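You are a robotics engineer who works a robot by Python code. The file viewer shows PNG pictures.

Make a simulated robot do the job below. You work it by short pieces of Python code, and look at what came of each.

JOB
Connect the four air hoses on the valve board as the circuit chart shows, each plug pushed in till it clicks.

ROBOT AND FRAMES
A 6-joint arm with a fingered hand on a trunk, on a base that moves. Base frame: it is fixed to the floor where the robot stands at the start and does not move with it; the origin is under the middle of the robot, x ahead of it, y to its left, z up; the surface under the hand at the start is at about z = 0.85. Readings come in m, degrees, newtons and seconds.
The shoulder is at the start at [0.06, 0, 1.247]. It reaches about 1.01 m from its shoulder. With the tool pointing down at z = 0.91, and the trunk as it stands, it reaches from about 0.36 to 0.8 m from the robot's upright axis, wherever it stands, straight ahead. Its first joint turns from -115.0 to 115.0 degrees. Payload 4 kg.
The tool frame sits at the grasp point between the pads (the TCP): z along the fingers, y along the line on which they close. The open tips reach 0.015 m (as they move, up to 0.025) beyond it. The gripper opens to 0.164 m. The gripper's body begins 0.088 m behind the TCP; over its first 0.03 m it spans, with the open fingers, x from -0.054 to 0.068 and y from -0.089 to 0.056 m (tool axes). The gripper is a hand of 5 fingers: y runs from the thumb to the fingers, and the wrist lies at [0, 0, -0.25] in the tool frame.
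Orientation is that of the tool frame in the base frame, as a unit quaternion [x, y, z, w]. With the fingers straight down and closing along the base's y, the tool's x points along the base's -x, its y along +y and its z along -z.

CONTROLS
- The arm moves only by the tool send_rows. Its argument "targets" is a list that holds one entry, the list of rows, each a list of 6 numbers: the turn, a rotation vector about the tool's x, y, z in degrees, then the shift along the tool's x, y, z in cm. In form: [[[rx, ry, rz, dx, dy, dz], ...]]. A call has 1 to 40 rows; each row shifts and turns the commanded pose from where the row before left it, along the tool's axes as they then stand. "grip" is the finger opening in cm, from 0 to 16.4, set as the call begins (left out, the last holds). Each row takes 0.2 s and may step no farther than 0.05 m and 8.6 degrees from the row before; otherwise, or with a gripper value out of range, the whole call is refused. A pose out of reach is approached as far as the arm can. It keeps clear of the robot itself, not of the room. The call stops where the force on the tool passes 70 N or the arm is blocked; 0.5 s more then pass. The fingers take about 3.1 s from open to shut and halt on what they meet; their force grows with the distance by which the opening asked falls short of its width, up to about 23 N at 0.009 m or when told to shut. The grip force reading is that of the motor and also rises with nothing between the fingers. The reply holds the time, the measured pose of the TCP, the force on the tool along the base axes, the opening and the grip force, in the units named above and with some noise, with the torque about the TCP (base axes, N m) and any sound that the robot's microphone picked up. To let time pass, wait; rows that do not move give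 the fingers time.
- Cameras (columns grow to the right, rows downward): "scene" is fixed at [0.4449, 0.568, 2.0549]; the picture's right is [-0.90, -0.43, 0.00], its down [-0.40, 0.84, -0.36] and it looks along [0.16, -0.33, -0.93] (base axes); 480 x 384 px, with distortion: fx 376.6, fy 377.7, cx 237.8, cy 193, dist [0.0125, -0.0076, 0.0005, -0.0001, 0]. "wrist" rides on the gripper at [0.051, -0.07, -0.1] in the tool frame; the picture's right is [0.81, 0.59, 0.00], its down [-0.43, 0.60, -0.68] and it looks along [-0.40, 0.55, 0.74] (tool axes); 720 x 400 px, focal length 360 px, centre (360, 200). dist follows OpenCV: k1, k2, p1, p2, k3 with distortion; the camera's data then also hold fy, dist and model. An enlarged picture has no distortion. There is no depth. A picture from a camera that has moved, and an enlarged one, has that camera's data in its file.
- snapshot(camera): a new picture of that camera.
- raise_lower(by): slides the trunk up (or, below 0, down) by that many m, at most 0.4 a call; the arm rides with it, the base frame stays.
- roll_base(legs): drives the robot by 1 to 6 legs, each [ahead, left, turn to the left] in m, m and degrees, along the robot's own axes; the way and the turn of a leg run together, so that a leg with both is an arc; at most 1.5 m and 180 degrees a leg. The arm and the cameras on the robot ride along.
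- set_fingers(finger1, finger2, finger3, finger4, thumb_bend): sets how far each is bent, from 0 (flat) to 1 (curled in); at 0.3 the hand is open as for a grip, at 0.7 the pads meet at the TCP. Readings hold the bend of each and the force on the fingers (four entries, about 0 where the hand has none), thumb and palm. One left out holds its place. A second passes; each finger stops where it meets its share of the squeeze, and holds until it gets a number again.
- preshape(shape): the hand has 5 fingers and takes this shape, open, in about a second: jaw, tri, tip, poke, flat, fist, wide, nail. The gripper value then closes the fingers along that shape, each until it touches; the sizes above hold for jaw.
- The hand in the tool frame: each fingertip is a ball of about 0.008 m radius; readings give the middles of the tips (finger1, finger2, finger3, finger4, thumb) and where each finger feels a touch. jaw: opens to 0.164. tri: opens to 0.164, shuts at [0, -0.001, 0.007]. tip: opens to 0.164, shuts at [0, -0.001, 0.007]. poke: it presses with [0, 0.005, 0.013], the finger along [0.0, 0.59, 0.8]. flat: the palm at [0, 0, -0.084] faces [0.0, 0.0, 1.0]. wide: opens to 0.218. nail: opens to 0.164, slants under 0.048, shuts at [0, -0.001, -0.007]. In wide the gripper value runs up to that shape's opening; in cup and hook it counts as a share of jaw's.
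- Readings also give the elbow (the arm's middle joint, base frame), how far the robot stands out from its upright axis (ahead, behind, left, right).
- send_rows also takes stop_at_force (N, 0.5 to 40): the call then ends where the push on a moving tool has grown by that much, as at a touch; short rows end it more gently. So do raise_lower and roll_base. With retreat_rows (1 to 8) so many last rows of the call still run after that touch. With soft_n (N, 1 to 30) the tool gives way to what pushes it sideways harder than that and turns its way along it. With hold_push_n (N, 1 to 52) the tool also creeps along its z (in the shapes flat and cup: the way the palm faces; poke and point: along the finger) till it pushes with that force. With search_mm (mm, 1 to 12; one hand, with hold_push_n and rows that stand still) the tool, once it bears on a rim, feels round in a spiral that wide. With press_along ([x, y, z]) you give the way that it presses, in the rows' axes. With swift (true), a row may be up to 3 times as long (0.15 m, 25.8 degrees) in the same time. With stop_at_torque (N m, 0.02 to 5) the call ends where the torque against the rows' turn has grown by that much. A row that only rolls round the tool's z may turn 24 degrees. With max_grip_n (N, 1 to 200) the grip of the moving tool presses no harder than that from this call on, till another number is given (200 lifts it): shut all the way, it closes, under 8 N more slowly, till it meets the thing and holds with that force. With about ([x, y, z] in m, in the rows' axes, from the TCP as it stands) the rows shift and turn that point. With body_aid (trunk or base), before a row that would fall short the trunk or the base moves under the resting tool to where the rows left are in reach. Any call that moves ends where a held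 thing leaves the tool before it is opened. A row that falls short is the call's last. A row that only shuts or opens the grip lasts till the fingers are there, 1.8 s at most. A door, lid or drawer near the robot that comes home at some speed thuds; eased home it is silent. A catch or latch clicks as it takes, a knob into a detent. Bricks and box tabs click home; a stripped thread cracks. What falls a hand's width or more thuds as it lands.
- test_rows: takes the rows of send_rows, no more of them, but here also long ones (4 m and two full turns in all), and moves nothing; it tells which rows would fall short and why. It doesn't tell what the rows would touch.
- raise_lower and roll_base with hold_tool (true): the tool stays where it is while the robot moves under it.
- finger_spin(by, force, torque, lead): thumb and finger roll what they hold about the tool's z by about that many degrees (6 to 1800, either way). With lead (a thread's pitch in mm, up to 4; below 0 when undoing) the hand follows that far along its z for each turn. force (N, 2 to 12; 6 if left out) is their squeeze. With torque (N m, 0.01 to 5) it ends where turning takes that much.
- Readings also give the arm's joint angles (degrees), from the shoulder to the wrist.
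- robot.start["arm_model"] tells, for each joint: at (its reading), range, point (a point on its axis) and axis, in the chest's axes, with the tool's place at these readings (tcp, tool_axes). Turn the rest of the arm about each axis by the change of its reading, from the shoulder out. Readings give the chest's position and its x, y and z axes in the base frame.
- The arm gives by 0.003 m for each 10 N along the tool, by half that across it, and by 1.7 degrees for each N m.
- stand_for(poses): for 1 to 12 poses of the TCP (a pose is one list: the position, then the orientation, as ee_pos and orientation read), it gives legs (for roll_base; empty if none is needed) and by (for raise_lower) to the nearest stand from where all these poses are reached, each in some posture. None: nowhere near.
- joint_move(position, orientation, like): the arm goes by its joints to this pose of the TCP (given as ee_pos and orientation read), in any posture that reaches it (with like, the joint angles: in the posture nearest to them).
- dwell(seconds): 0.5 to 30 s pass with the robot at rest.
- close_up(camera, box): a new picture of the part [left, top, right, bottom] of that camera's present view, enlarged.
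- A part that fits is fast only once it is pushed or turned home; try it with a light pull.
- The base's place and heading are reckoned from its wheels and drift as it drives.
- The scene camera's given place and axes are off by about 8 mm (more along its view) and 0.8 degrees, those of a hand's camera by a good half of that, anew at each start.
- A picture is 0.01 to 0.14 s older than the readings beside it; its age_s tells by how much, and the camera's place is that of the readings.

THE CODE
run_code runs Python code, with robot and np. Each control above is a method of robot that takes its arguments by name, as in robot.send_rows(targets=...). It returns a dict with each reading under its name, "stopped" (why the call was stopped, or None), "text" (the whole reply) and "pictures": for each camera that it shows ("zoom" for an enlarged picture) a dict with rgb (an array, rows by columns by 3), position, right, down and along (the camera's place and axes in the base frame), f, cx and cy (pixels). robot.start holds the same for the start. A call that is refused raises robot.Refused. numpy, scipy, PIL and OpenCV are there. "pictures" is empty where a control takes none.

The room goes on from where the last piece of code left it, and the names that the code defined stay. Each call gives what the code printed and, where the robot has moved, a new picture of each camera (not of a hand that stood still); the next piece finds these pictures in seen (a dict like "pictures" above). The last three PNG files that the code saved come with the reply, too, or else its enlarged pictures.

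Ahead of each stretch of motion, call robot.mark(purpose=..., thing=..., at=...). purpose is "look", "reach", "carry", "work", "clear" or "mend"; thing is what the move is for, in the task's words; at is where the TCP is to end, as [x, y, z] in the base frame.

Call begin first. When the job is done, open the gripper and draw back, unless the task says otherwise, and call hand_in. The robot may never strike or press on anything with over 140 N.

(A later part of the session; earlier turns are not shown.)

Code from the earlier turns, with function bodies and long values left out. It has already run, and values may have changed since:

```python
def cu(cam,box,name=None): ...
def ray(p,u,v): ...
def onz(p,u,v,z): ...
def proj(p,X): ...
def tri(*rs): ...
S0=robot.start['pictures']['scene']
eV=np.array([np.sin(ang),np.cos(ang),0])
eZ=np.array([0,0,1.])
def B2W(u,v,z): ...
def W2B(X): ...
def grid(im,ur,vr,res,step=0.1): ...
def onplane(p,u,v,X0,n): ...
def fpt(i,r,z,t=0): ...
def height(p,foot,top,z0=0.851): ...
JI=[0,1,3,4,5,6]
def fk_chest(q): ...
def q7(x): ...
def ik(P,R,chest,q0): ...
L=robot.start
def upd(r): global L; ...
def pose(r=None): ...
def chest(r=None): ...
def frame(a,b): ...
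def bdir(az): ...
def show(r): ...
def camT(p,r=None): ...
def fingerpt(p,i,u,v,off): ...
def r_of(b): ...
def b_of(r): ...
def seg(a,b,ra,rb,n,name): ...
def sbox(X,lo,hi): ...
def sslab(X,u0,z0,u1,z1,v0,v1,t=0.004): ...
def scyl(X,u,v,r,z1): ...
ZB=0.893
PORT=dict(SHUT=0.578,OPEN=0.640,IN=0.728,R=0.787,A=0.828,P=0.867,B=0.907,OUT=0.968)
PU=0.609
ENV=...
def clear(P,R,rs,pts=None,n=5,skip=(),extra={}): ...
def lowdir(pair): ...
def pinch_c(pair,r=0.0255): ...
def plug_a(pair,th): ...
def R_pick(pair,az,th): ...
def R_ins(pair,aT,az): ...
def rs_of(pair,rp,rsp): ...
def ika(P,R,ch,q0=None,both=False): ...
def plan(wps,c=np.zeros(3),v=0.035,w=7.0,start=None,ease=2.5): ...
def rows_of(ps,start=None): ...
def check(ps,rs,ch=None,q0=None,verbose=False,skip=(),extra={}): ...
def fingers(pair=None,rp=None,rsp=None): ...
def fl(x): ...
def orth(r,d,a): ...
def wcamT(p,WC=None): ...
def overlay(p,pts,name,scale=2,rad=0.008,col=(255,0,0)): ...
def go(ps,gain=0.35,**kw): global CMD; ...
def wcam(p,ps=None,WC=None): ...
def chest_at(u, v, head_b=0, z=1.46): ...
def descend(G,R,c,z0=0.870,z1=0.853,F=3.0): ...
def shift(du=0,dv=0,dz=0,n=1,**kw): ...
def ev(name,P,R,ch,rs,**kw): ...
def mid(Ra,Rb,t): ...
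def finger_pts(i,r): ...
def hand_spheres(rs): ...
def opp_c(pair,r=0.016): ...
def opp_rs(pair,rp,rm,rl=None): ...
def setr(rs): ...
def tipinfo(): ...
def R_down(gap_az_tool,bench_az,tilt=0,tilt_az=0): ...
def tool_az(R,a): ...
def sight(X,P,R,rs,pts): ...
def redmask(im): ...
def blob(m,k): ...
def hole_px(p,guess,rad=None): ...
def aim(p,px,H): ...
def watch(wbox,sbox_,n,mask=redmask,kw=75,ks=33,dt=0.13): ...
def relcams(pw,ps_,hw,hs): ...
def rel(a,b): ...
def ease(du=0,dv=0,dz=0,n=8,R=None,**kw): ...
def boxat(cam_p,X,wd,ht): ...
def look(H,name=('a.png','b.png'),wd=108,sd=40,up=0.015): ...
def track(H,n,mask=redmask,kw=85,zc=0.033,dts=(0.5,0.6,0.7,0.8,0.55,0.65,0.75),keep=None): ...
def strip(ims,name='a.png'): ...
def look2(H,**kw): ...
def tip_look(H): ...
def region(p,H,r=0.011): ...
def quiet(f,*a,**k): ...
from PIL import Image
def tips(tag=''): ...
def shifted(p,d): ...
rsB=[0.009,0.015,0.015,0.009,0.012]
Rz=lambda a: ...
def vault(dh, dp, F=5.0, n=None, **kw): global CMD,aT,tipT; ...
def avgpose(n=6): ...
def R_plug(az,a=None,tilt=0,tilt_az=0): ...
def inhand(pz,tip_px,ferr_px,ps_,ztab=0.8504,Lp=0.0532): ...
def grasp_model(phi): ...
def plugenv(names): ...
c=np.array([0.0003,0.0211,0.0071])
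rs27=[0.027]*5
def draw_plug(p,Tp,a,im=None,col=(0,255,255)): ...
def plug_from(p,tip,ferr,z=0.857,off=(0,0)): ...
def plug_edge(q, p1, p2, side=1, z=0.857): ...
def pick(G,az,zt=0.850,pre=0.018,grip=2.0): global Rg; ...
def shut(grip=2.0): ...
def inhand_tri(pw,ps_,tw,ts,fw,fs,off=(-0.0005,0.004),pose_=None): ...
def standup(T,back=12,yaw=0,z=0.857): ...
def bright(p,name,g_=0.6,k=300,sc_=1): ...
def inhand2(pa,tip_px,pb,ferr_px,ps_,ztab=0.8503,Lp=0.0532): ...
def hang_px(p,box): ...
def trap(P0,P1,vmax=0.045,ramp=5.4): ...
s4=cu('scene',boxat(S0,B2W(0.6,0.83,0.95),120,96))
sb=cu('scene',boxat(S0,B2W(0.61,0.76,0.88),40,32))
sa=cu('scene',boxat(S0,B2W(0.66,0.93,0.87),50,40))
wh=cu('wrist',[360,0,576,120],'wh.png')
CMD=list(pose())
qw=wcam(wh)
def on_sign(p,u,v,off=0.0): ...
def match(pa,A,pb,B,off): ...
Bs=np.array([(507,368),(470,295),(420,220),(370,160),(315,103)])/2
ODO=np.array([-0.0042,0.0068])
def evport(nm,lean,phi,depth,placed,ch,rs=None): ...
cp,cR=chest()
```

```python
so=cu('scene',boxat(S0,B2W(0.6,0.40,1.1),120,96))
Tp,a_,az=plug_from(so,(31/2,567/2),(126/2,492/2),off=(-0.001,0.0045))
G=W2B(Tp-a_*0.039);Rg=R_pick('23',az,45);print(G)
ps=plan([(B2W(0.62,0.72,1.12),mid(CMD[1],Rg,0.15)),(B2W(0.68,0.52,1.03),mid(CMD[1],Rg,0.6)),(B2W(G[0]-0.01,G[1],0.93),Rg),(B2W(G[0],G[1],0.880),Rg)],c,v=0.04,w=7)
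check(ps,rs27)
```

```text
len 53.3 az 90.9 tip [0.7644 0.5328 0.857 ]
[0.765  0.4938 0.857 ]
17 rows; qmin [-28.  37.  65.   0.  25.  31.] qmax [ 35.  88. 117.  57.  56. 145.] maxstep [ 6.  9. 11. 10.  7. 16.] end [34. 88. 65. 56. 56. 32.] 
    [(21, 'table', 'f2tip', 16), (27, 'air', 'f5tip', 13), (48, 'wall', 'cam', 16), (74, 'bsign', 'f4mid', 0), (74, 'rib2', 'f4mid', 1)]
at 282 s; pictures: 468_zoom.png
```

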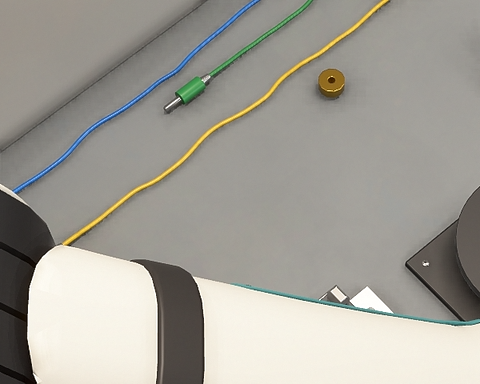

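```python
ps=plan([(B2W(0.62,0.72,1.12),mid(CMD[1],Rg,0.15)),(B2W(0.68,0.52,1.03),mid(CMD[1],Rg,0.6)),(B2W(G[0]-0.01,G[1]-0.004,0.93),Rg),(B2W(G[0],G[1],0.877),Rg)],c,v=0.04,w=7)
robot.mark(purpose='reach',thing='yellow hose plug',at=fl(B2W(G[0],G[1],0.859)-Rg@c))
r=go(ps,grip=3.8,gain=0.7);tips()
wc=cu('wrist',[300,90,516,270]);q=wcam(wc)
Image.fromarray(draw_plug(q,Tp,a_)).save('wc.png')
sc=cu('scene',boxat(S0,B2W(*G),40,32),'sc.png')
s4=cu('scene',boxat(S0,B2W(0.64,0.83,0.89),100,80));Image.fromarray(s4['rgb']).resize((960,768)).save('s4.png')
```

```text
t 286.2 stopped None B [0.7643 0.5033 0.8952] F [-0.4, -0.1, 0.7] T [0.02, 0.02, 0.04] q [34.5, 88.2, 0.0, 65.1, 56.3, 56.2, 31.4]
  bend [0.61, 0.61, 0.61, 0.61, 0.61] ff [0.0, 0.0, 0.0, 0.0, 0.1, 0.0] gap 0.0376 gf 0.1 {}
  meas-cmd mm [-0.2 -0.4 -1.7] deg [ 0.28 -0.13  0.22]
  r [27.5 27.4 27.3 26.4 27. ] az [ 110.   36.  -37. -110.  180.] z [7.4 5.6 7.1 5.6 6.4]
    pair [0.7808 0.492  0.8756] [0.7482 0.4927 0.8747] sep 32.6
at 286 s; pictures: scene, wrist, wc.png, sc.png, s4.png
```

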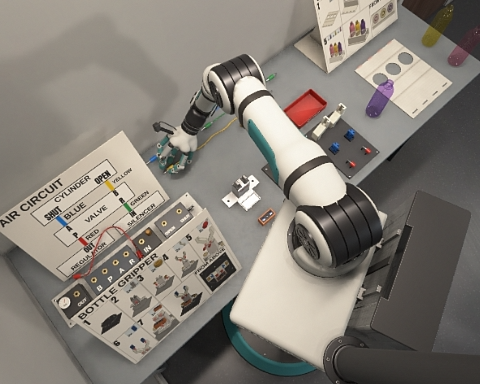

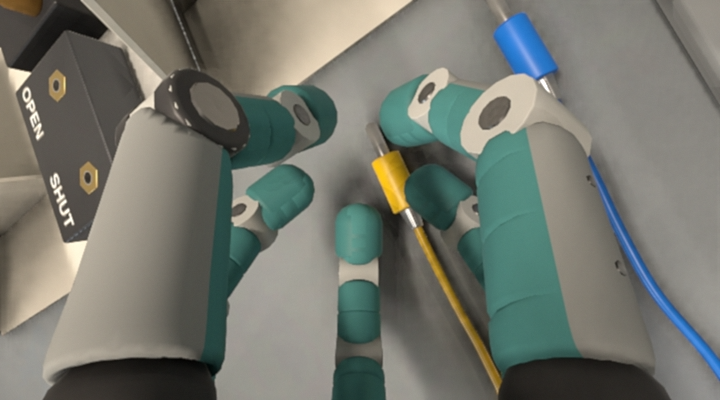

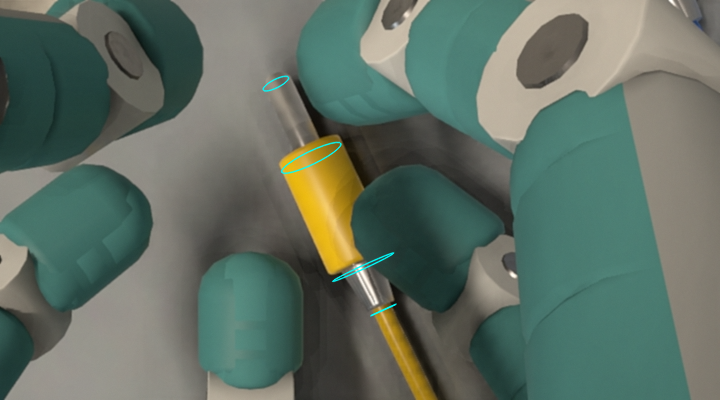

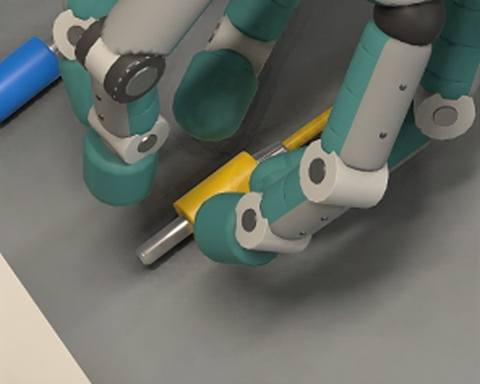

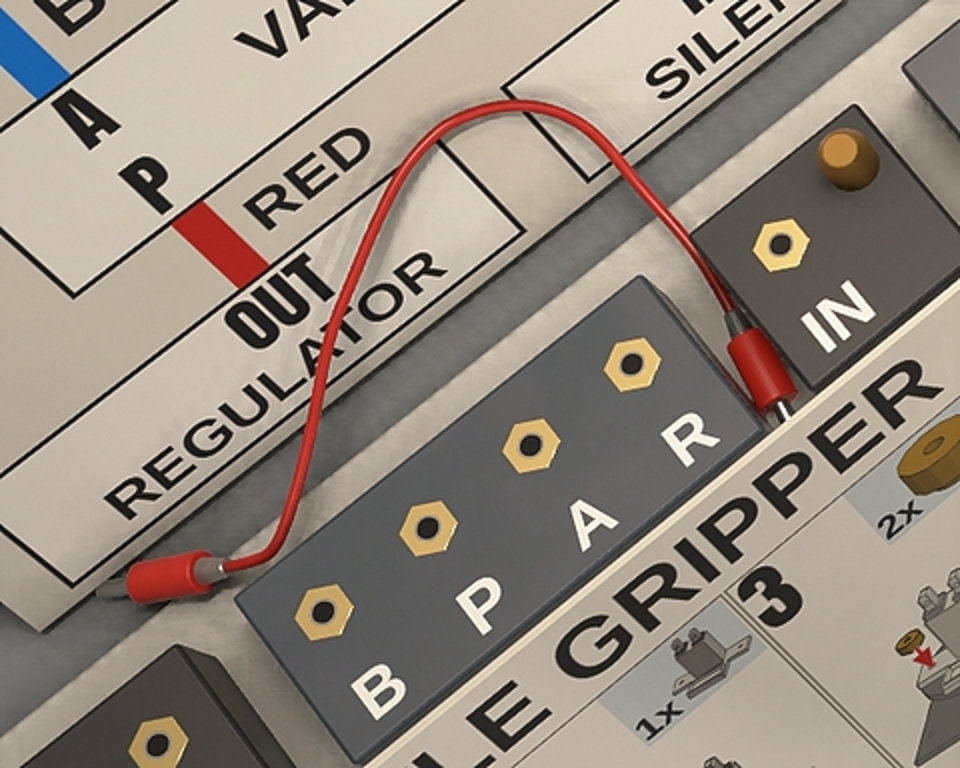

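```python
wp=cu('wrist',[0,40,180,220]);print([W2B(onz(wcam(wp),*hole_px(wp,proj(wcam(wp),B2W(PU+ODO[0],PORT[n]+ODO[1],ZB))),ZB)) for n in ('OPEN','SHUT')])
Tp2,a2,az2=plug_edge(q,(280,163),(331,274))
az=0.5*(az+az2);G=W2B(Tp2-a2*0.039);print(G,az)
def shut(grip=1.0,mg=16):
    shift(dz=-0.001,gain=0)
    r=go([(CMD[0]-eZ*0.0008,CMD[1]),(CMD[0]-eZ*0.0012,CMD[1]),(CMD[0]-eZ*0.0012,CMD[1])],gain=0,grip=grip,max_grip_n=mg);tips();return r
if pick(G,az,pre=0.014): shut()
w3=cu('wrist',[290,90,470,250],'w3.png')
sc=cu('scene',boxat(S0,B2W(*G),40,32),'sc.png')
```

```text
[array([0.6008, 0.6488, 0.893 ]), array([0.6056, 0.5842, 0.893 ])]
edge: az 90.4 tip [0.7651 0.535  0.857 ]
[0.7653 0.496  0.857 ] 90.64151887831964
t 288.1 stopped stopped in row 7: the force on the tool changed by as much as was asked; the commanded pose now lies on the row's line, as far along as the tool got B [0.7656 0.5046 0.8786] F [0.1, 0.0, 2.5] T [-0.05, 0.04, -0.03] q [34.3, 91.3, 0.0, 61.9, 56.7, 56.0, 31.8]
  bend [0.61, 0.61, 0.61, 0.61, 0.61] ff [0.1, 1.2, 1.1, 0.0, 0.1, 0.0] gap 0.0376 gf 0.0 {'touch': [None, [0.0155, 0.0291, 0.0107], [-0.016, 0.0285, 0.0119], None, None]}
  meas-cmd mm [ 0.7 -1.3 -0. ] deg [ 0.18  0.05 -0.35]
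  r [27.5 27.  26.7 26.4 27. ] az [ 110.   37.  -37. -110.  180.] z [7.4 5.4 5.9 5.6 6.4]
    pair [0.7821 0.4933 0.8595] [0.7495 0.4937 0.8594] sep 32.6
    touch 1 [-0.9 -1.6 -9.1] tool [-0.9  7.6  5.3]
    touch 2 [ 0.2 -0.9 -9.4] tool [0.2 7.3 6. ]
on the surface: True
t 288.8 stopped None B [0.7643 0.5049 0.8793] F [-0.3, 0.4, 4.4] T [-0.04, 0.03, -0.02] q [34.4, 91.2, 0.0, 62.0, 56.6, 56.0, 31.8]
  bend [0.61, 0.61, 0.61, 0.61, 0.61] ff [0.1, 1.8, 2.3, 0.0, 0.0, 0.1] gap 0.0378 gf 0.0 {'touch': [None, [0.0148, 0.0295, 0.0123], [-0.0155, 0.0295, 0.0119], None, None]}
  meas-cmd mm [-0.6 -1.   1.7] deg [ 0.18  0.05 -0.35]
t 291.5 stopped None B [0.7657 0.5042 0.8766] F [-1.4, 0.1, -0.7] T [-0.03, 0.01, 0.01] q [34.3, 91.7, 0.0, 61.5, 56.7, 56.0, 31.9]
  bend [0.71, 0.67, 0.67, 0.71, 0.67] ff [0.0, 9.3, 9.0, 0.0, 0.1, 0.0] gap 0.0125 gf 6.7 {'touch': [None, [0.009, 0.0068, 0.0061], [-0.0076, 0.0075, 0.0072], None, None]}
  meas-cmd mm [ 0.8 -1.7  0.2] deg [ 0.18  0.05 -0.35]
  r [ 8.1 14.6 15.6  8.2 10.2] az [ 109.   53.  -57. -108.  178.] z [4.8 5.9 5.5 3.  5.2]
    pair [0.7773 0.5022 0.8662] [0.7527 0.5019 0.8666] sep 24.6
    touch 1 [-2.6  1.5  1.3] tool [-2.6 -2.   0.2]
    touch 2 [ 5.4  2.  -0.4] tool [ 5.4 -1.1  1.7]
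at 292 s; pictures: scene, wrist, w3.png, sc.png
```

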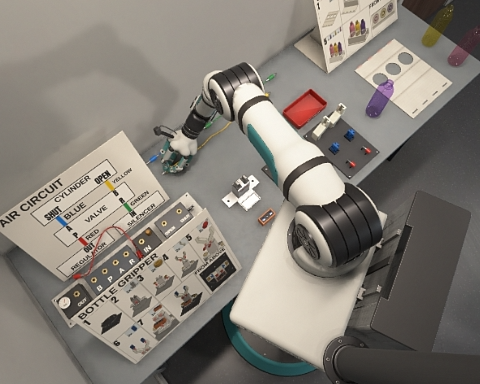

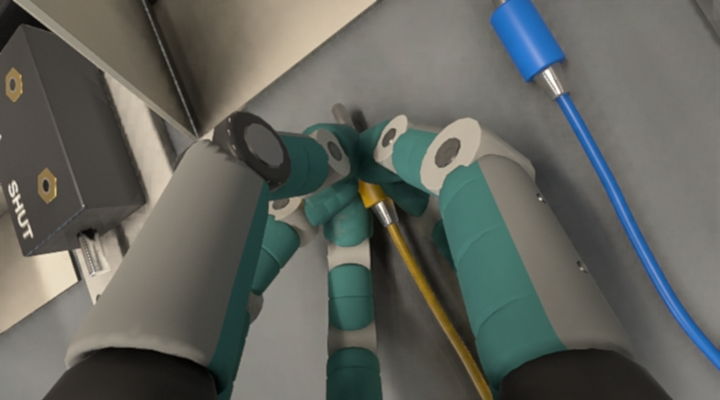

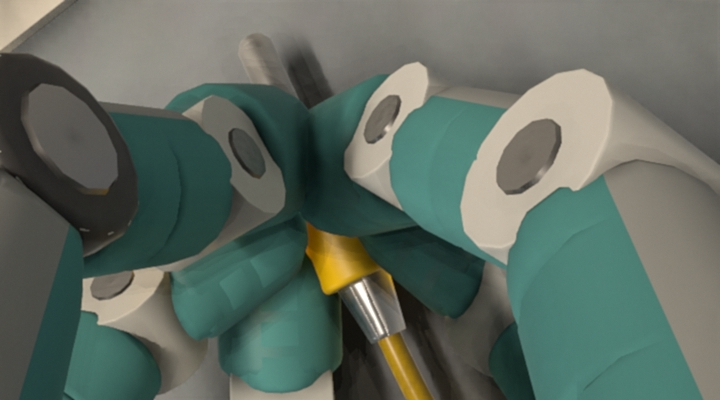

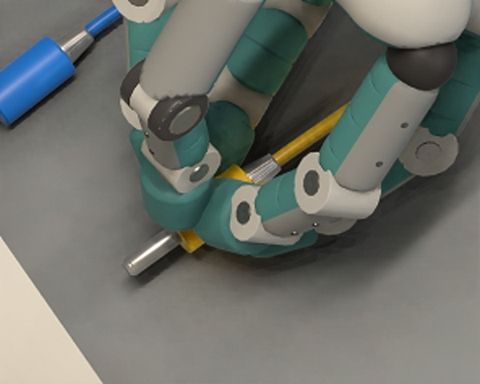

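```python
r=upd(robot.dwell(seconds=3));show(r);tips()
w3=cu('wrist',[290,90,470,250],'w3.png')
sc=cu('scene',boxat(S0,B2W(*G),40,32),'sc.png')
```

```text
t 294.5 stopped None B [0.7658 0.5042 0.8766] F [0.5, -0.6, 0.0] T [0.02, 0.0, 0.02] q [34.3, 91.7, 0.0, 61.5, 56.7, 56.0, 31.9]
  bend [0.68, 0.66, 0.66, 0.68, 0.68] ff [0.0, 14.5, 13.9, 0.0, 0.1, 0.1] gap 0.0098 gf 0.1 {'touch': [None, [0.0074, 0.0123, 0.0098], [-0.0062, 0.0126, 0.0077], None, None]}
  r [12.6 15.3 15.9 12.2 12.9] az [ 104.   43.  -41. -108.  178.] z [5.7 7.8 7.  5.8 6.7]
    pair [0.7763 0.502  0.8632] [0.7553 0.5007 0.8632] sep 21.0
    touch 1 [-3.1  0.6 -2.3] tool [-3.1  1.2  2. ]
    touch 2 [ 4.3  0.  -1. ] tool [4.3 0.7 0.7]
at 295 s; pictures: scene, wrist, w3.png, sc.png
```

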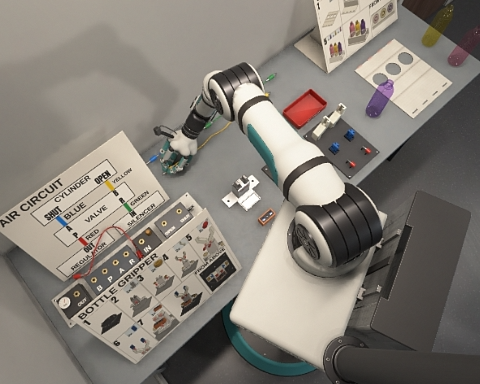

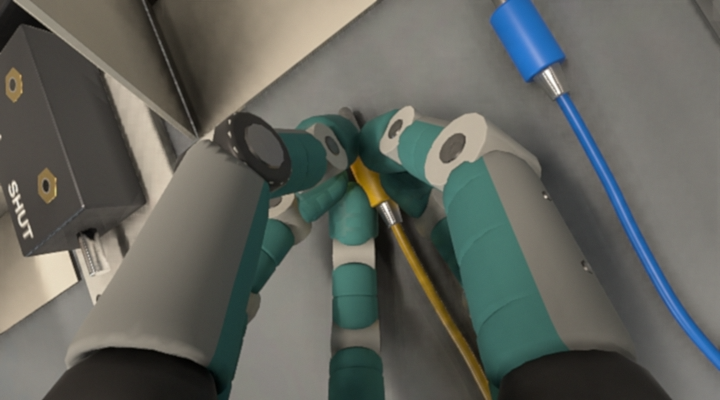

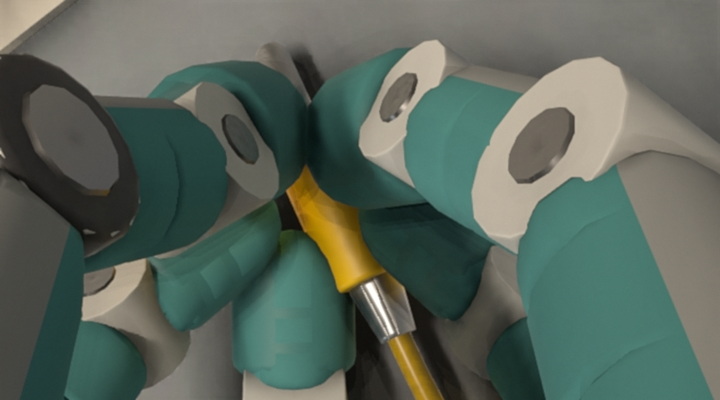

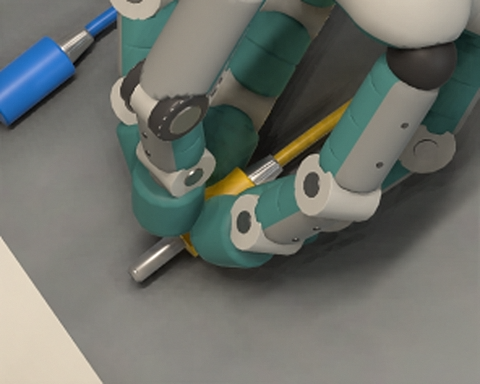

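```python
r=go([(CMD[0],CMD[1]),(CMD[0]-eZ*0.0005,CMD[1]),(CMD[0]-eZ*0.001,CMD[1]),(CMD[0]-eZ*0.001,CMD[1])],gain=0,grip=2.8);tips()
for i in range(3):
    r=upd(robot.dwell(seconds=1.5));show(r);tips()
w3=cu('wrist',[290,90,470,250],'w3.png')
sc=cu('scene',boxat(S0,B2W(*G),40,32),'sc.png')
```

```text
t 296.3 stopped None B [0.7658 0.5031 0.8765] F [-1.1, -0.1, 6.4] T [-0.05, 0.07, 0.02] q [34.4, 91.6, 0.0, 61.4, 56.5, 56.1, 32.0]
  bend [0.63, 0.64, 0.64, 0.63, 0.63] ff [0.1, 12.9, 13.7, 0.1, 0.0, 0.1] gap 0.0292 gf 0.0 {'touch': [None, [0.0063, 0.0191, 0.0072], [-0.0077, 0.0191, 0.0077], None, None]}
  meas-cmd mm [ 0.9 -2.8  1.1] deg [ 0.18  0.05 -0.35]
  r [21.5 21.  22.2 22.1 22.3] az [ 107.   32.  -34. -105.  180.] z [6.5 5.2 6.3 6.3 5.3]
    pair [0.7768 0.4942 0.8601] [0.7534 0.4946 0.859 ] sep 23.4
    touch 1 [-4.7  0.5 -2.3] tool [-4.7  1.2  2. ]
    touch 2 [ 4.7  0.5 -1.5] tool [4.7 0.7 1.4]
t 297.8 stopped None B [0.766  0.503  0.8766] F [0.4, -0.6, 6.2] T [-0.02, 0.01, -0.01] q [34.4, 91.6, 0.0, 61.4, 56.5, 56.1, 32.0]
  bend [0.63, 0.64, 0.64, 0.63, 0.63] ff [0.0, 10.0, 10.7, 0.1, 0.0, 0.0] gap 0.0288 gf 0.1 {'touch': [None, [0.0052, 0.0197, 0.0065], [-0.0066, 0.0185, 0.0073], None, None]}
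  r [21.5 20.4 22.2 22.1 22.3] az [ 107.   32.  -34. -105.  180.] z [6.5 6.3 6.3 6.3 5.3]
    pair [0.7768 0.4952 0.8598] [0.7537 0.4944 0.8591] sep 23.1
    touch 1 [-5.5 -1.5 -1.8] tool [-5.5  2.3  0.2]
    touch 2 [ 5.8  0.7 -0.8] tool [5.8 0.1 1. ]
t 299.3 stopped None B [0.7659 0.5031 0.8766] F [-0.6, -0.5, 6.4] T [-0.03, 0.01, -0.01] q [34.4, 91.6, 0.0, 61.4, 56.5, 56.1, 32.0]
  bend [0.63, 0.64, 0.64, 0.63, 0.63] ff [0.0, 7.7, 8.4, 0.0, 0.0, 0.1] gap 0.0288 gf 0.1 {'touch': [None, [0.0061, 0.0187, 0.0083], [-0.0069, 0.019, 0.0067], None, None]}
  r [21.5 21.6 22.2 22.1 22.3] az [ 107.   33.  -34. -105.  180.] z [6.5 5.8 6.3 6.3 5.3]
    pair [0.7779 0.4946 0.8597] [0.7536 0.4945 0.8591] sep 24.3
    touch 1 [-5.8  1.2 -2.3] tool [-5.8  0.7  2.5]
    touch 2 [ 5.5 -0.1 -0.7] tool [5.5 0.6 0.4]
t 300.9 stopped None B [0.7659 0.5033 0.8765] F [-1.0, 0.0, 6.5] T [-0.07, 0.08, -0.02] q [34.4, 91.6, 0.0, 61.4, 56.5, 56.1, 32.0]
  bend [0.63, 0.64, 0.64, 0.63, 0.63] ff [0.0, 5.5, 6.1, 0.0, 0.1, 0.1] gap 0.0289 gf 0.0 {'touch': [None, [0.0071, 0.019, 0.0065], [-0.0074, 0.019, 0.0074], None, None]}
  r [21.5 21.6 22.2 22.1 22.3] az [ 107.   33.  -34. -105.  180.] z [6.5 5.8 6.3 6.3 5.3]
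    pair [0.7778 0.4948 0.8596] [0.7535 0.4947 0.859 ] sep 24.3
    touch 1 [-4.8 -0.2 -1.2] tool [-4.8  1.   0.7]
    touch 2 [ 5.   0.4 -1.2] tool [5.  0.6 1.1]
at 301 s; pictures: scene, wrist, w3.png, sc.png
```

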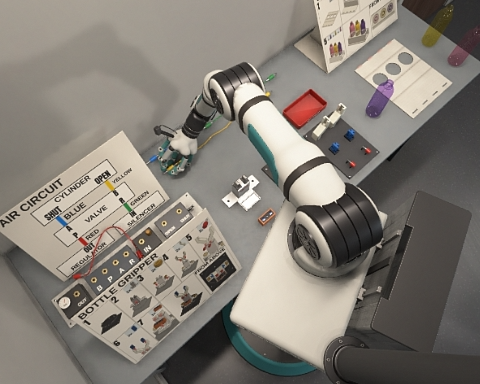

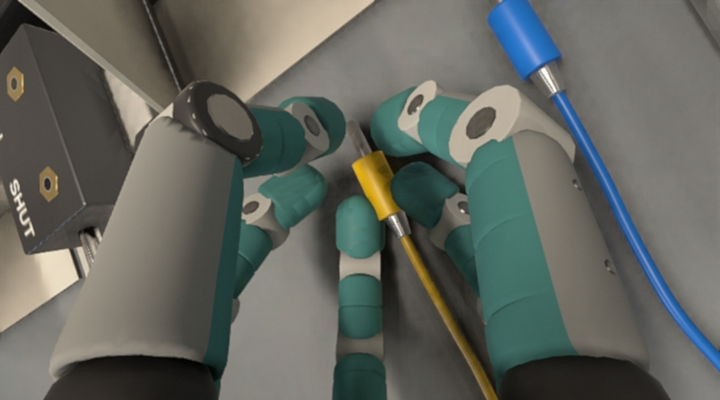

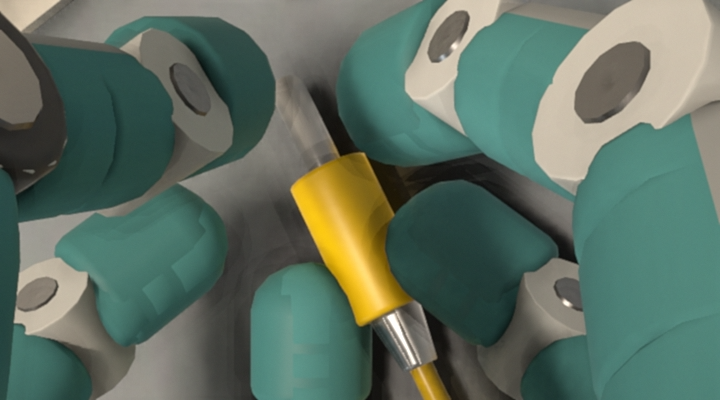

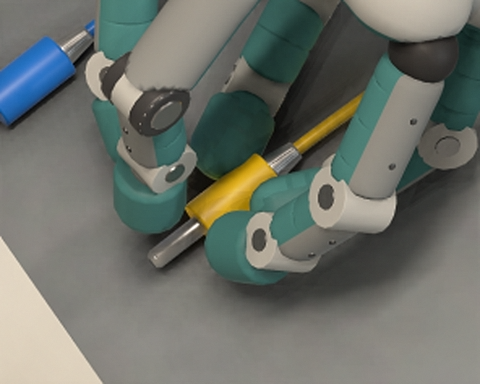

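```python
r=go([(CMD[0],CMD[1]),(CMD[0]+eZ*0.001,CMD[1]),(CMD[0]+eZ*0.003,CMD[1]),(CMD[0]+eZ*0.006,CMD[1])],gain=0,grip=2.4);tips()
if r['stopped']: CMD=list(pose())
r=setr([None,None,None,None,0.007]);tips()
for i in range(2):
    r=upd(robot.dwell(seconds=2));show(r);tips()
w3=cu('wrist',[290,90,470,250],'w3.png')
sc=cu('scene',boxat(S0,B2W(*G),40,32),'sc.png')
```

```text
t 302.6 stopped None B [0.7658 0.5033 0.8802] F [-0.3, 0.2, 0.6] T [-0.01, 0.03, 0.0] q [34.4, 91.1, 0.0, 62.1, 56.6, 56.1, 31.9]
  bend [0.64, 0.62, 0.62, 0.64, 0.64] ff [0.1, 1.7, 1.5, 0.0, 0.0, 0.0] gap 0.0232 gf 0.1 {'touch': [None, [0.0072, 0.0207, 0.0094], [-0.007, 0.021, 0.0101], None, None]}
  meas-cmd mm [ 0.9 -2.5 -1.2] deg [ 0.16  0.11 -0.21]
  r [19.5 23.5 23.1 20.2 19.9] az [ 107.   33.  -34. -108. -179.] z [7.1 7.6 8.1 6.7 7.7]
    pair [0.7785 0.4949 0.8608] [0.7529 0.4955 0.8609] sep 25.6
    touch 1 [-5.5  0.6 -1.9] tool [-5.5  0.9  1.8]
    touch 2 [ 5.9  0.2 -2.7] tool [5.9 1.8 2. ]
t 303.6 stopped None B [0.7656 0.5031 0.8802] F [-0.4, -0.2, 0.1] T [-0.02, -0.01, 0.01] q [34.4, 91.0, 0.0, 62.2, 56.6, 56.1, 31.8]
  bend [0.64, 0.62, 0.62, 0.64, 0.7] ff [0.1, 1.8, 1.8, 0.0, 0.0, 0.2] gap 0.0041 gf 2.0 {'touch': [None, [0.0074, 0.0201, 0.0089], [-0.0064, 0.0211, 0.0092], None, None]}
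  r [19.5 23.2 23.1 20.2  8.4] az [ 107.   33.  -34. -108. -173.] z [7.1 8.7 8.1 6.7 6.7]
  r [19.5 23.2 23.1 20.2  8.4] az [ 107.   33.  -34. -108. -173.] z [7.1 8.7 8.1 6.7 6.7]
    pair [0.7784 0.4957 0.8603] [0.7527 0.4952 0.8609] sep 25.7
    touch 1 [-5.4 -0.4 -0.6] tool [-5.4  0.7  0.2]
    touch 2 [ 6.5 -0.5 -2.1] tool [6.5 1.9 1.1]
t 305.6 stopped None B [0.7656 0.5031 0.8802] F [-0.3, -0.3, -0.4] T [0.01, 0.02, 0.0] q [34.4, 91.0, 0.0, 62.2, 56.6, 56.1, 31.8]
  bend [0.64, 0.62, 0.62, 0.64, 0.7] ff [0.0, 1.7, 1.9, 0.0, 0.0, 0.0] gap 0.0041 gf 2.0 {'touch': [None, [0.0065, 0.0212, 0.0085], [-0.0073, 0.0207, 0.009], None, None]}
  r [19.5 23.2 23.1 20.2  8.4] az [ 107.   33.  -34. -108. -173.] z [7.1 8.7 8.1 6.7 6.7]
    pair [0.7784 0.4957 0.8603] [0.7527 0.4952 0.8609] sep 25.7
    touch 1 [-6.3 -1.5 -1.1] tool [-6.3  1.8 -0.2]
    touch 2 [ 5.6 -0.4 -1.7] tool [5.6 1.5 0.9]
t 307.6 stopped None B [0.7656 0.5031 0.8802] F [0.1, -0.4, 0.2] T [0.03, 0.05, 0.0] q [34.4, 91.0, 0.0, 62.2, 56.6, 56.1, 31.8]
  bend [0.64, 0.62, 0.62, 0.64, 0.7] ff [0.0, 1.7, 1.9, 0.0, 0.0, 0.0] gap 0.0041 gf 1.2 {'touch': [None, [0.0069, 0.0215, 0.0096], [-0.0076, 0.0206, 0.0084], None, None]}
  r [19.5 23.2 23.1 20.2  8.4] az [ 107.   33.  -34. -108. -173.] z [7.1 8.7 8.1 6.7 6.7]
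    pair [0.7784 0.4957 0.8603] [0.7527 0.4952 0.8609] sep 25.7
    touch 1 [-5.9 -0.9 -2.1] tool [-5.9  2.1  0.9]
    touch 2 [ 5.3 -0.7 -1.2] tool [5.3 1.4 0.3]
at 308 s; pictures: scene, wrist, w3.png, sc.png
```

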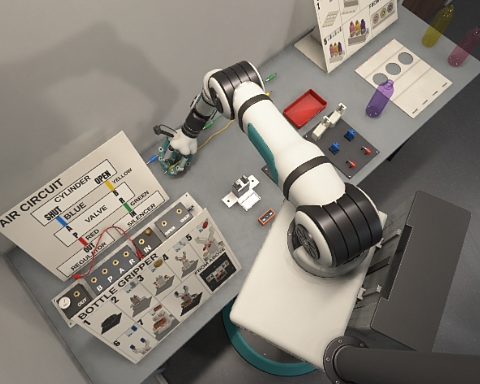

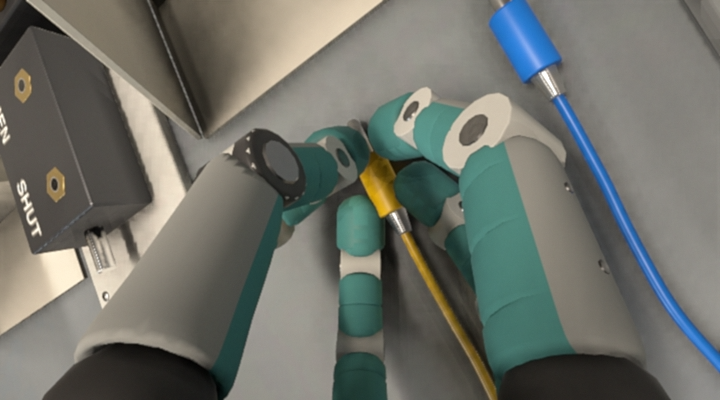

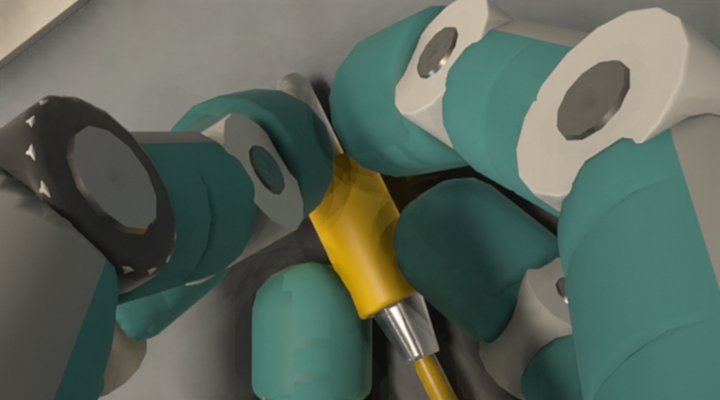

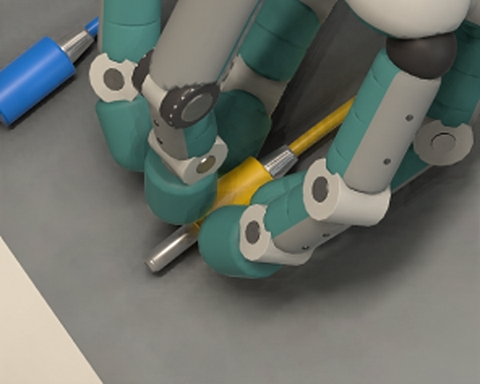

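```python
r=setr([None,0.018,0.018,None,None]);tips()
for i in range(2):
    r=upd(robot.dwell(seconds=1.5));show(r);tips()
w3=cu('wrist',[290,90,470,250],'w3.png')
sc=cu('scene',boxat(S0,B2W(*G),40,32),'sc.png')
```

```text
t 308.4 stopped None B [0.7656 0.5031 0.8802] F [0.0, -0.1, 0.7] T [-0.03, -0.01, 0.03] q [34.4, 91.0, 0.0, 62.2, 56.6, 56.1, 31.8]
  bend [0.64, 0.66, 0.66, 0.64, 0.7] ff [0.0, 5.1, 5.1, 0.0, 0.0, 0.1] gap 0.0041 gf 5.3 {'touch': [None, [0.0074, 0.0146, 0.0077], [-0.0071, 0.0134, 0.0082], None, None]}
  r [19.5 17.1 17.6 20.2  8.4] az [ 107.   42.  -45. -108. -173.] z [7.1 5.7 6.2 6.7 6.7]
  r [19.5 17.1 17.6 20.2  8.4] az [ 107.   42.  -45. -108. -173.] z [7.1 5.7 6.2 6.7 6.7]
    pair [0.7771 0.4984 0.8672] [0.7531 0.4987 0.8671] sep 24.0
    touch 1 [-4.1 -0.  -2.8] tool [-4.1  2.   2. ]
    touch 2 [ 5.4  0.8 -2.1] tool [5.4 1.  2. ]
t 310.0 stopped None B [0.7655 0.5031 0.8801] F [1.1, -0.5, 0.1] T [-0.01, 0.02, 0.02] q [34.4, 91.0, 0.0, 62.2, 56.6, 56.1, 31.8]
  bend [0.64, 0.63, 0.63, 0.64, 0.7] ff [0.0, 4.7, 4.6, 0.1, 0.0, 0.0] gap 0.0041 gf 4.8 {'touch': [None, [0.0063, 0.0189, 0.0088], [-0.0073, 0.0176, 0.0089], None, None]}
  r [19.5 20.5 20.6 20.2  8.4] az [ 107.   35.  -37. -108. -173.] z [7.1 6.7 8.4 6.7 6.7]
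    pair [0.7773 0.4961 0.8634] [0.7531 0.4974 0.8626] sep 24.3
    touch 1 [-5.5 -0.  -3. ] tool [-5.5  2.1  2.1]
    touch 2 [ 5.1 -0.5 -1.2] tool [5.1 1.2 0.5]
t 311.5 stopped None B [0.7655 0.5031 0.8801] F [0.2, -0.5, -0.5] T [-0.02, -0.04, 0.0] q [34.4, 91.0, 0.0, 62.2, 56.6, 56.1, 31.8]
  bend [0.64, 0.63, 0.63, 0.64, 0.7] ff [0.1, 4.6, 4.6, 0.0, 0.1, 0.0] gap 0.0041 gf 4.7 {'touch': [None, [0.0055, 0.0189, 0.0085], [-0.0068, 0.0181, 0.0085], None, None]}
  r [19.5 20.5 20.6 20.2  8.4] az [ 107.   35.  -37. -108. -173.] z [7.1 6.7 8.4 6.7 6.7]
    pair [0.7773 0.4961 0.8634] [0.7531 0.4974 0.8626] sep 24.3
    touch 1 [-6.3 -0.3 -2.7] tool [-6.3  2.1  1.8]
    touch 2 [ 5.6 -1.1 -1.3] tool [5.6 1.7 0.1]
at 311 s; pictures: scene, wrist, w3.png, sc.png
```

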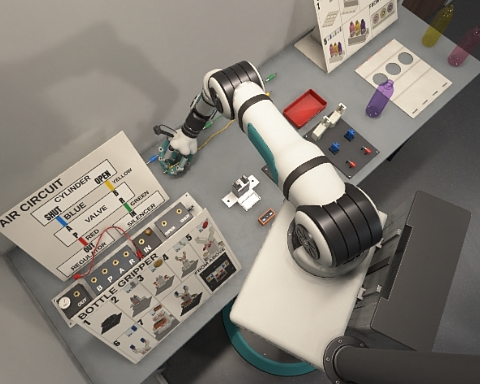

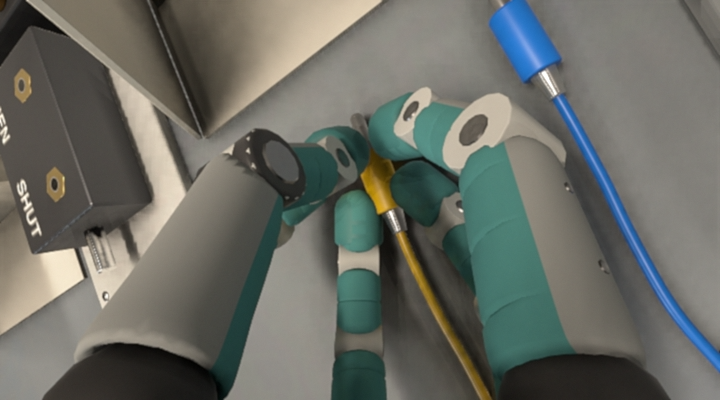

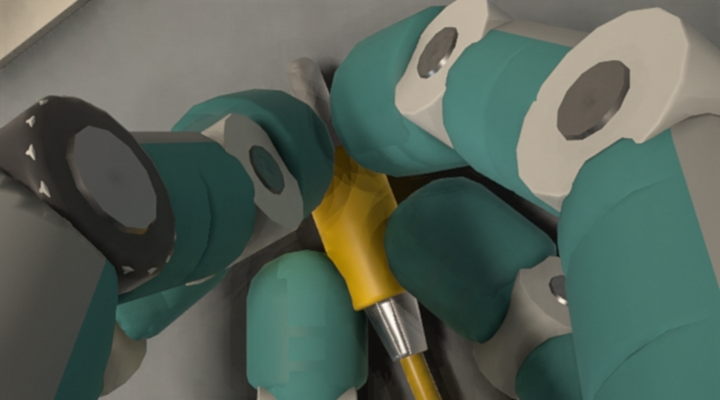

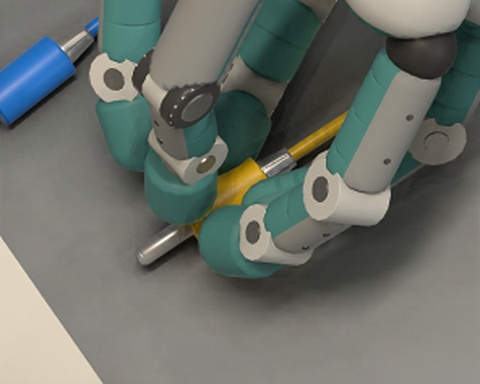

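```python
CMD=[0.4*CMD[0]+0.6*pose()[0],mid(CMD[1],pose()[1],0.5)]
for off in [(-0.0003,0.0067),(0.0,0.005)]:
    tipT,aT=inhand_tri(w3,sc,(303,64),(141,260),(409,355),(291,158),off=off)
t=np.array(L['fingertips']);m=(t[1]+t[2])/2;print('pair mid',m,'axis point nearest',tipT+aT*((m-tipT)@aT),'s',(tipT-m)@aT)
rsE=[0.0195,0.0205,0.0205,0.020,0.0084]
H=B2W(PU+ODO[0],PORT['OPEN']+ODO[1],ZB)
for lean in (100,104,108,112):
    R=R_plug(lean+180)
    for d in (0,0.008):
        P=H-eZ*d-R@tipT;s=ika(P,R,chest());print(lean,d,np.round(s[0][JI]),clear(P-B2W(*ODO,0),R,rsE,[p-B2W(*ODO,0) for p in s[1]],n=4,skip=('table',)))
print(PU,PORT)
```

```text
[0.7677 0.5367 0.8576] [0.0008, 0.0008] tool [ 2.8 -6.6 39.3]
   [0.7637 0.4838 0.8596] [0.0012, 0.0012] tool [-1.7 29.3  0.4]
  len 53.1 a [ 0.0851 -0.676   0.732 ] phi 42.7 offset 14.6 s 36.0
   [0.7678 0.5357 0.8588] [0.0001, 0.0001] tool [ 2.9 -6.7 37.7]
   [0.7638 0.483  0.8603] [0.0004, 0.0004] tool [-1.6 29.3 -0.7]
  len 52.9 a [ 0.0858 -0.6821  0.7262] phi 43.2 offset 13.7 s 34.8
pair mid [-0.0003  0.0166  0.0075] axis point nearest [-0.0004  0.0192  0.01  ] s 0.038101042160454436
100 0 [-23.  81.  75. -34.  62. 154.] [(-6, 'cone', 'f5mid'), (13, 'blocks', 'f5tip'), (48, 'air', 'f1prox'), (54, 'bsign', 'fore')]
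100 0.008 [-23.  83.  73. -34.  62. 154.] [(-7, 'cone', 'f5mid'), (5, 'blocks', 'f5tip'), (45, 'air', 'f1prox'), (52, 'bsign', 'fore')]
104 0 [-24.  81.  77. -36.  60. 154.] [(-2, 'cone', 'f5mid'), (13, 'blocks', 'f5tip'), (43, 'bsign', 'fore'), (52, 'air', 'f1prox')]
104 0.008 [-24.  82.  76. -36.  60. 154.] [(-3, 'cone', 'f5mid'), (5, 'blocks', 'f5tip'), (40, 'bsign', 'fore'), (49, 'air', 'f1prox')]
108 0 [-25.  80.  80. -39.  58. 154.] [(1, 'cone', 'f5mid'), (13, 'blocks', 'f5tip'), (29, 'bsign', 'wrist'), (40, 'rib2', 'wrist')]
108 0.008 [-25.  81.  78. -39.  58. 154.] [(1, 'cone', 'f5mid'), (5, 'blocks', 'f5tip'), (28, 'bsign', 'fore'), (39, 'rib2', 'wrist')]
112 0 [-26.  79.  82. -42.  56. 154.] [(3, 'cone', 'f1mid'), (13, 'blocks', 'f5tip'), (16, 'bsign', 'wrist'), (27, 'rib2', 'wrist')]
112 0.008 [-26.  80.  81. -42.  56. 154.] [(1, 'cone', 'f1mid'), (5, 'blocks', 'f5tip'), (17, 'bsign', 'fore'), (26, 'rib2', 'wrist')]
0.609 {'SHUT': 0.578, 'OPEN': 0.64, 'IN': 0.728, 'R': 0.787, 'A': 0.828, 'P': 0.867, 'B': 0.907, 'OUT': 0.968}
at 311 s; pictures: none, as the robot has not moved
```

```python
Ro=R_plug(109+180);R0=CMD[1]
ps=plan([(B2W(0.755,0.53,0.905),mid(R0,Ro,0.06)),(B2W(0.69,0.53,0.965),mid(R0,Ro,0.38)),(B2W(0.625,0.575,0.965),mid(R0,Ro,0.78)),(H+B2W(0,-0.008,0.035),Ro),(H+eZ*0.022,Ro)],tipT,v=0.025,w=5.5)
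check(ps,rsE)
sk=cu('scene',boxat(S0,B2W(0.612,0.67,0.9),40,32));Image.fromarray(sk['rgb']).resize((960,768)).save('sk.png')
```

```text
21 rows; qmin [-25.  53.  62. -43.  17.  31.] qmax [ 34.  91. 111.  57.  58. 154.] maxstep [ 5.  6.  7. 17.  6. 20.] end [-25.  76.  83. -40.  58. 154.] 
    [(13, 'table', 'f2tip', 0), (17, 'cone', 'f1tip', 20), (23, 'bsign', 'wrist', 20), (35, 'blocks', 'f5tip', 20), (36, 'rib2', 'wrist', 19)]
at 311 s; pictures: sk.png
```

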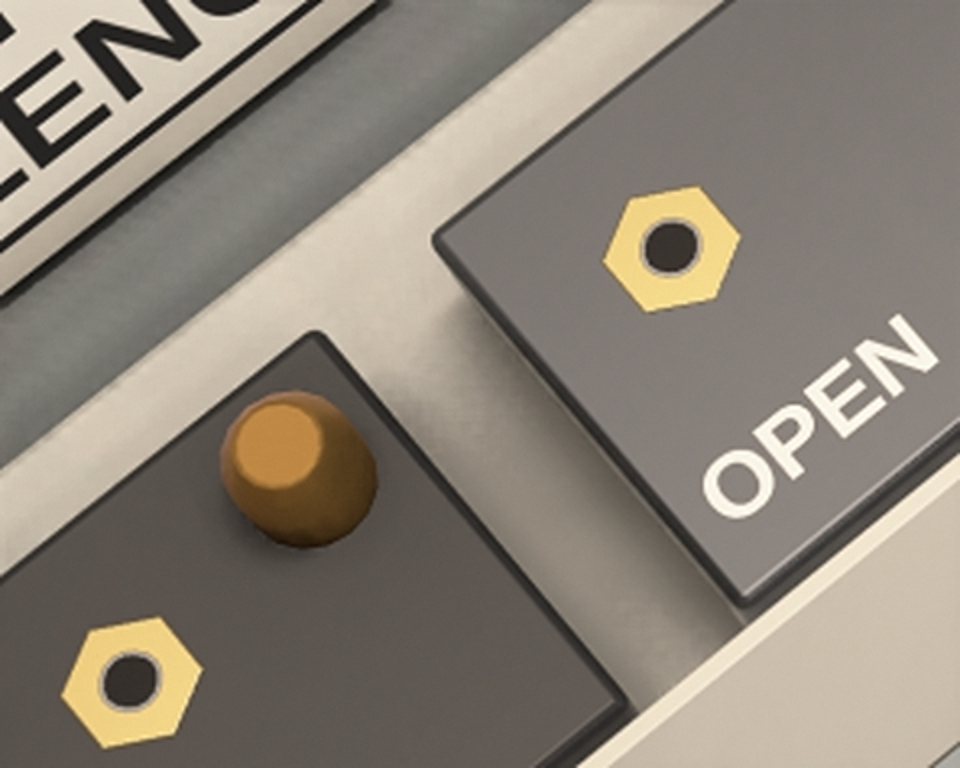

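```python
ENV['cone']=lambda X:scyl(X,0.6175,0.6946,0.007,0.908)
Ro=R_plug(106+180)
ps=plan([(B2W(0.755,0.53,0.905),mid(R0,Ro,0.06)),(B2W(0.69,0.53,0.965),mid(R0,Ro,0.38)),(B2W(0.625,0.575,0.965),mid(R0,Ro,0.78)),(H+B2W(0,-0.008,0.032),Ro),(H+eZ*0.018,Ro)],tipT,v=0.025,w=5.5)
robot.mark(purpose='carry',thing='yellow hose, first plug to cylinder OPEN',at=fl(H-eZ*0.008-Ro@tipT))
r=go(ps,gain=0.5);tips()
w3=cu('wrist',[290,40,470,250],'w3.png')
sk=cu('scene',boxat(S0,H+eZ*0.03,40,32));Image.fromarray(sk['rgb']).resize((960,768)).save('sk.png')
```

```text
t 316.8 stopped None B [0.6023 0.6677 0.9428] F [-0.4, 0.3, -0.6] T [-0.01, 0.03, 0.01] q [-24.1, 77.2, 0.0, 80.9, -37.7, 59.5, 153.4]
  bend [0.64, 0.64, 0.64, 0.64, 0.7] ff [0.1, 4.4, 4.4, 0.0, 0.0, 0.0] gap 0.0042 gf 4.7 {'touch': [None, [0.0059, 0.0187, 0.009], [-0.0055, 0.0184, 0.0097], None, None]}
  meas-cmd mm [ 1.8  0.4 -0.4] deg [-0.16  0.21 -0.08]
  r [19.5 20.7 20.6 20.2  8.4] az [ 107.   34.  -37. -108. -173.] z [7.1 7.  8.4 6.7 6.7]
    pair [0.6177 0.6532 0.9484] [0.5941 0.648  0.949 ] sep 24.2
    touch 1 [-5.2 -3.6  0.2] tool [-5.8  1.6  2. ]
    touch 2 [ 7.2 -0.9 -0.2] tool [6.9 2.  1.3]
at 317 s; pictures: scene, wrist, w3.png, sk.png
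```

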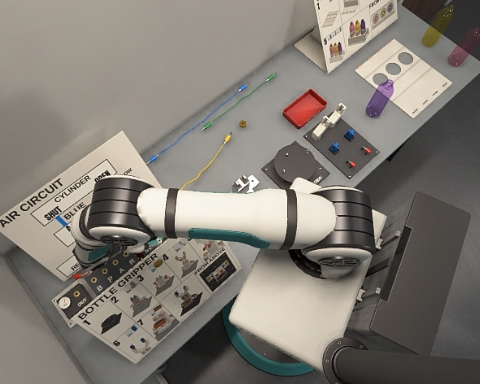

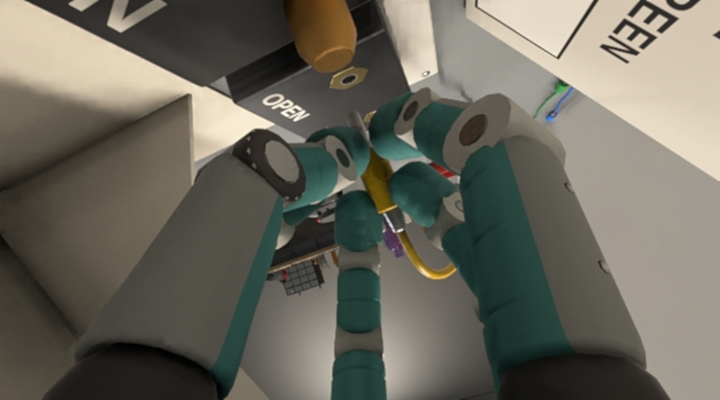

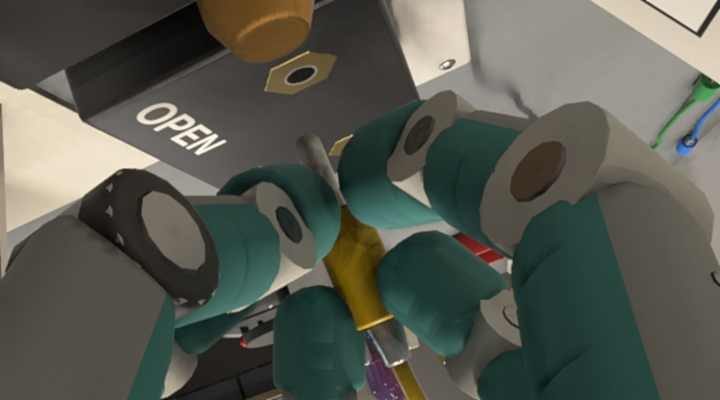

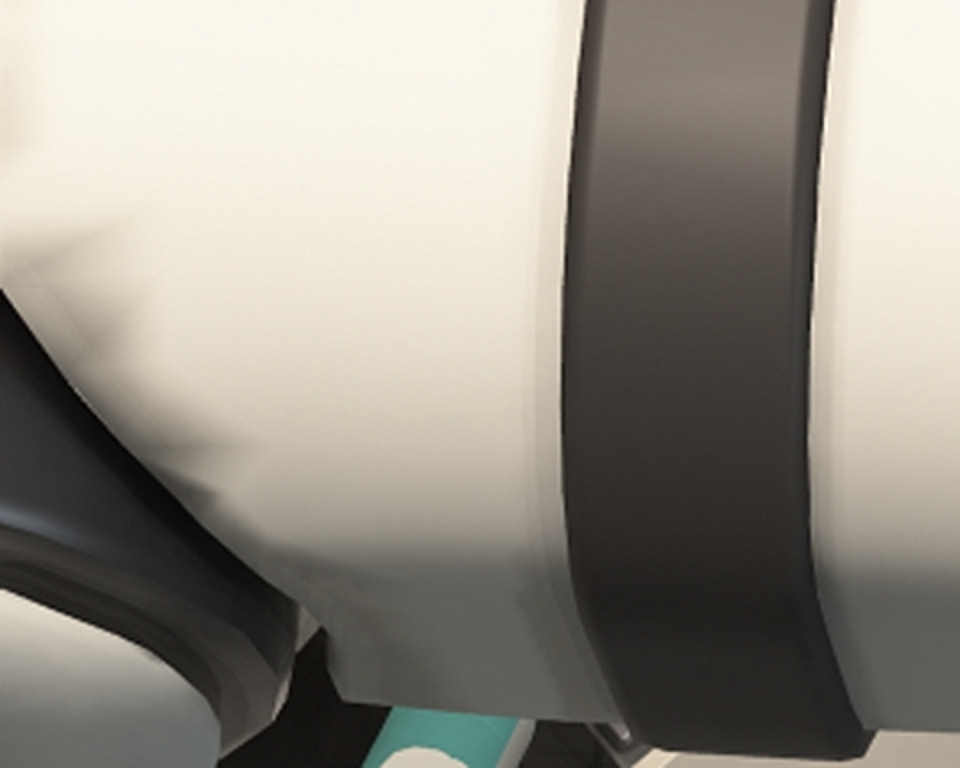

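```python
wa=cu('wrist',[290,62,416,132]);bright(wa,'wa.png',0.6,330)
wb=cu('wrist',[330,175,456,245]);bright(wb,'wb.png',0.6,330)
wm=cu('wrist',[315,120,441,190]);bright(wm,'wm.png',0.6,330)
```

```text
at 317 s; pictures: wa.png, wb.png, wm.png
```

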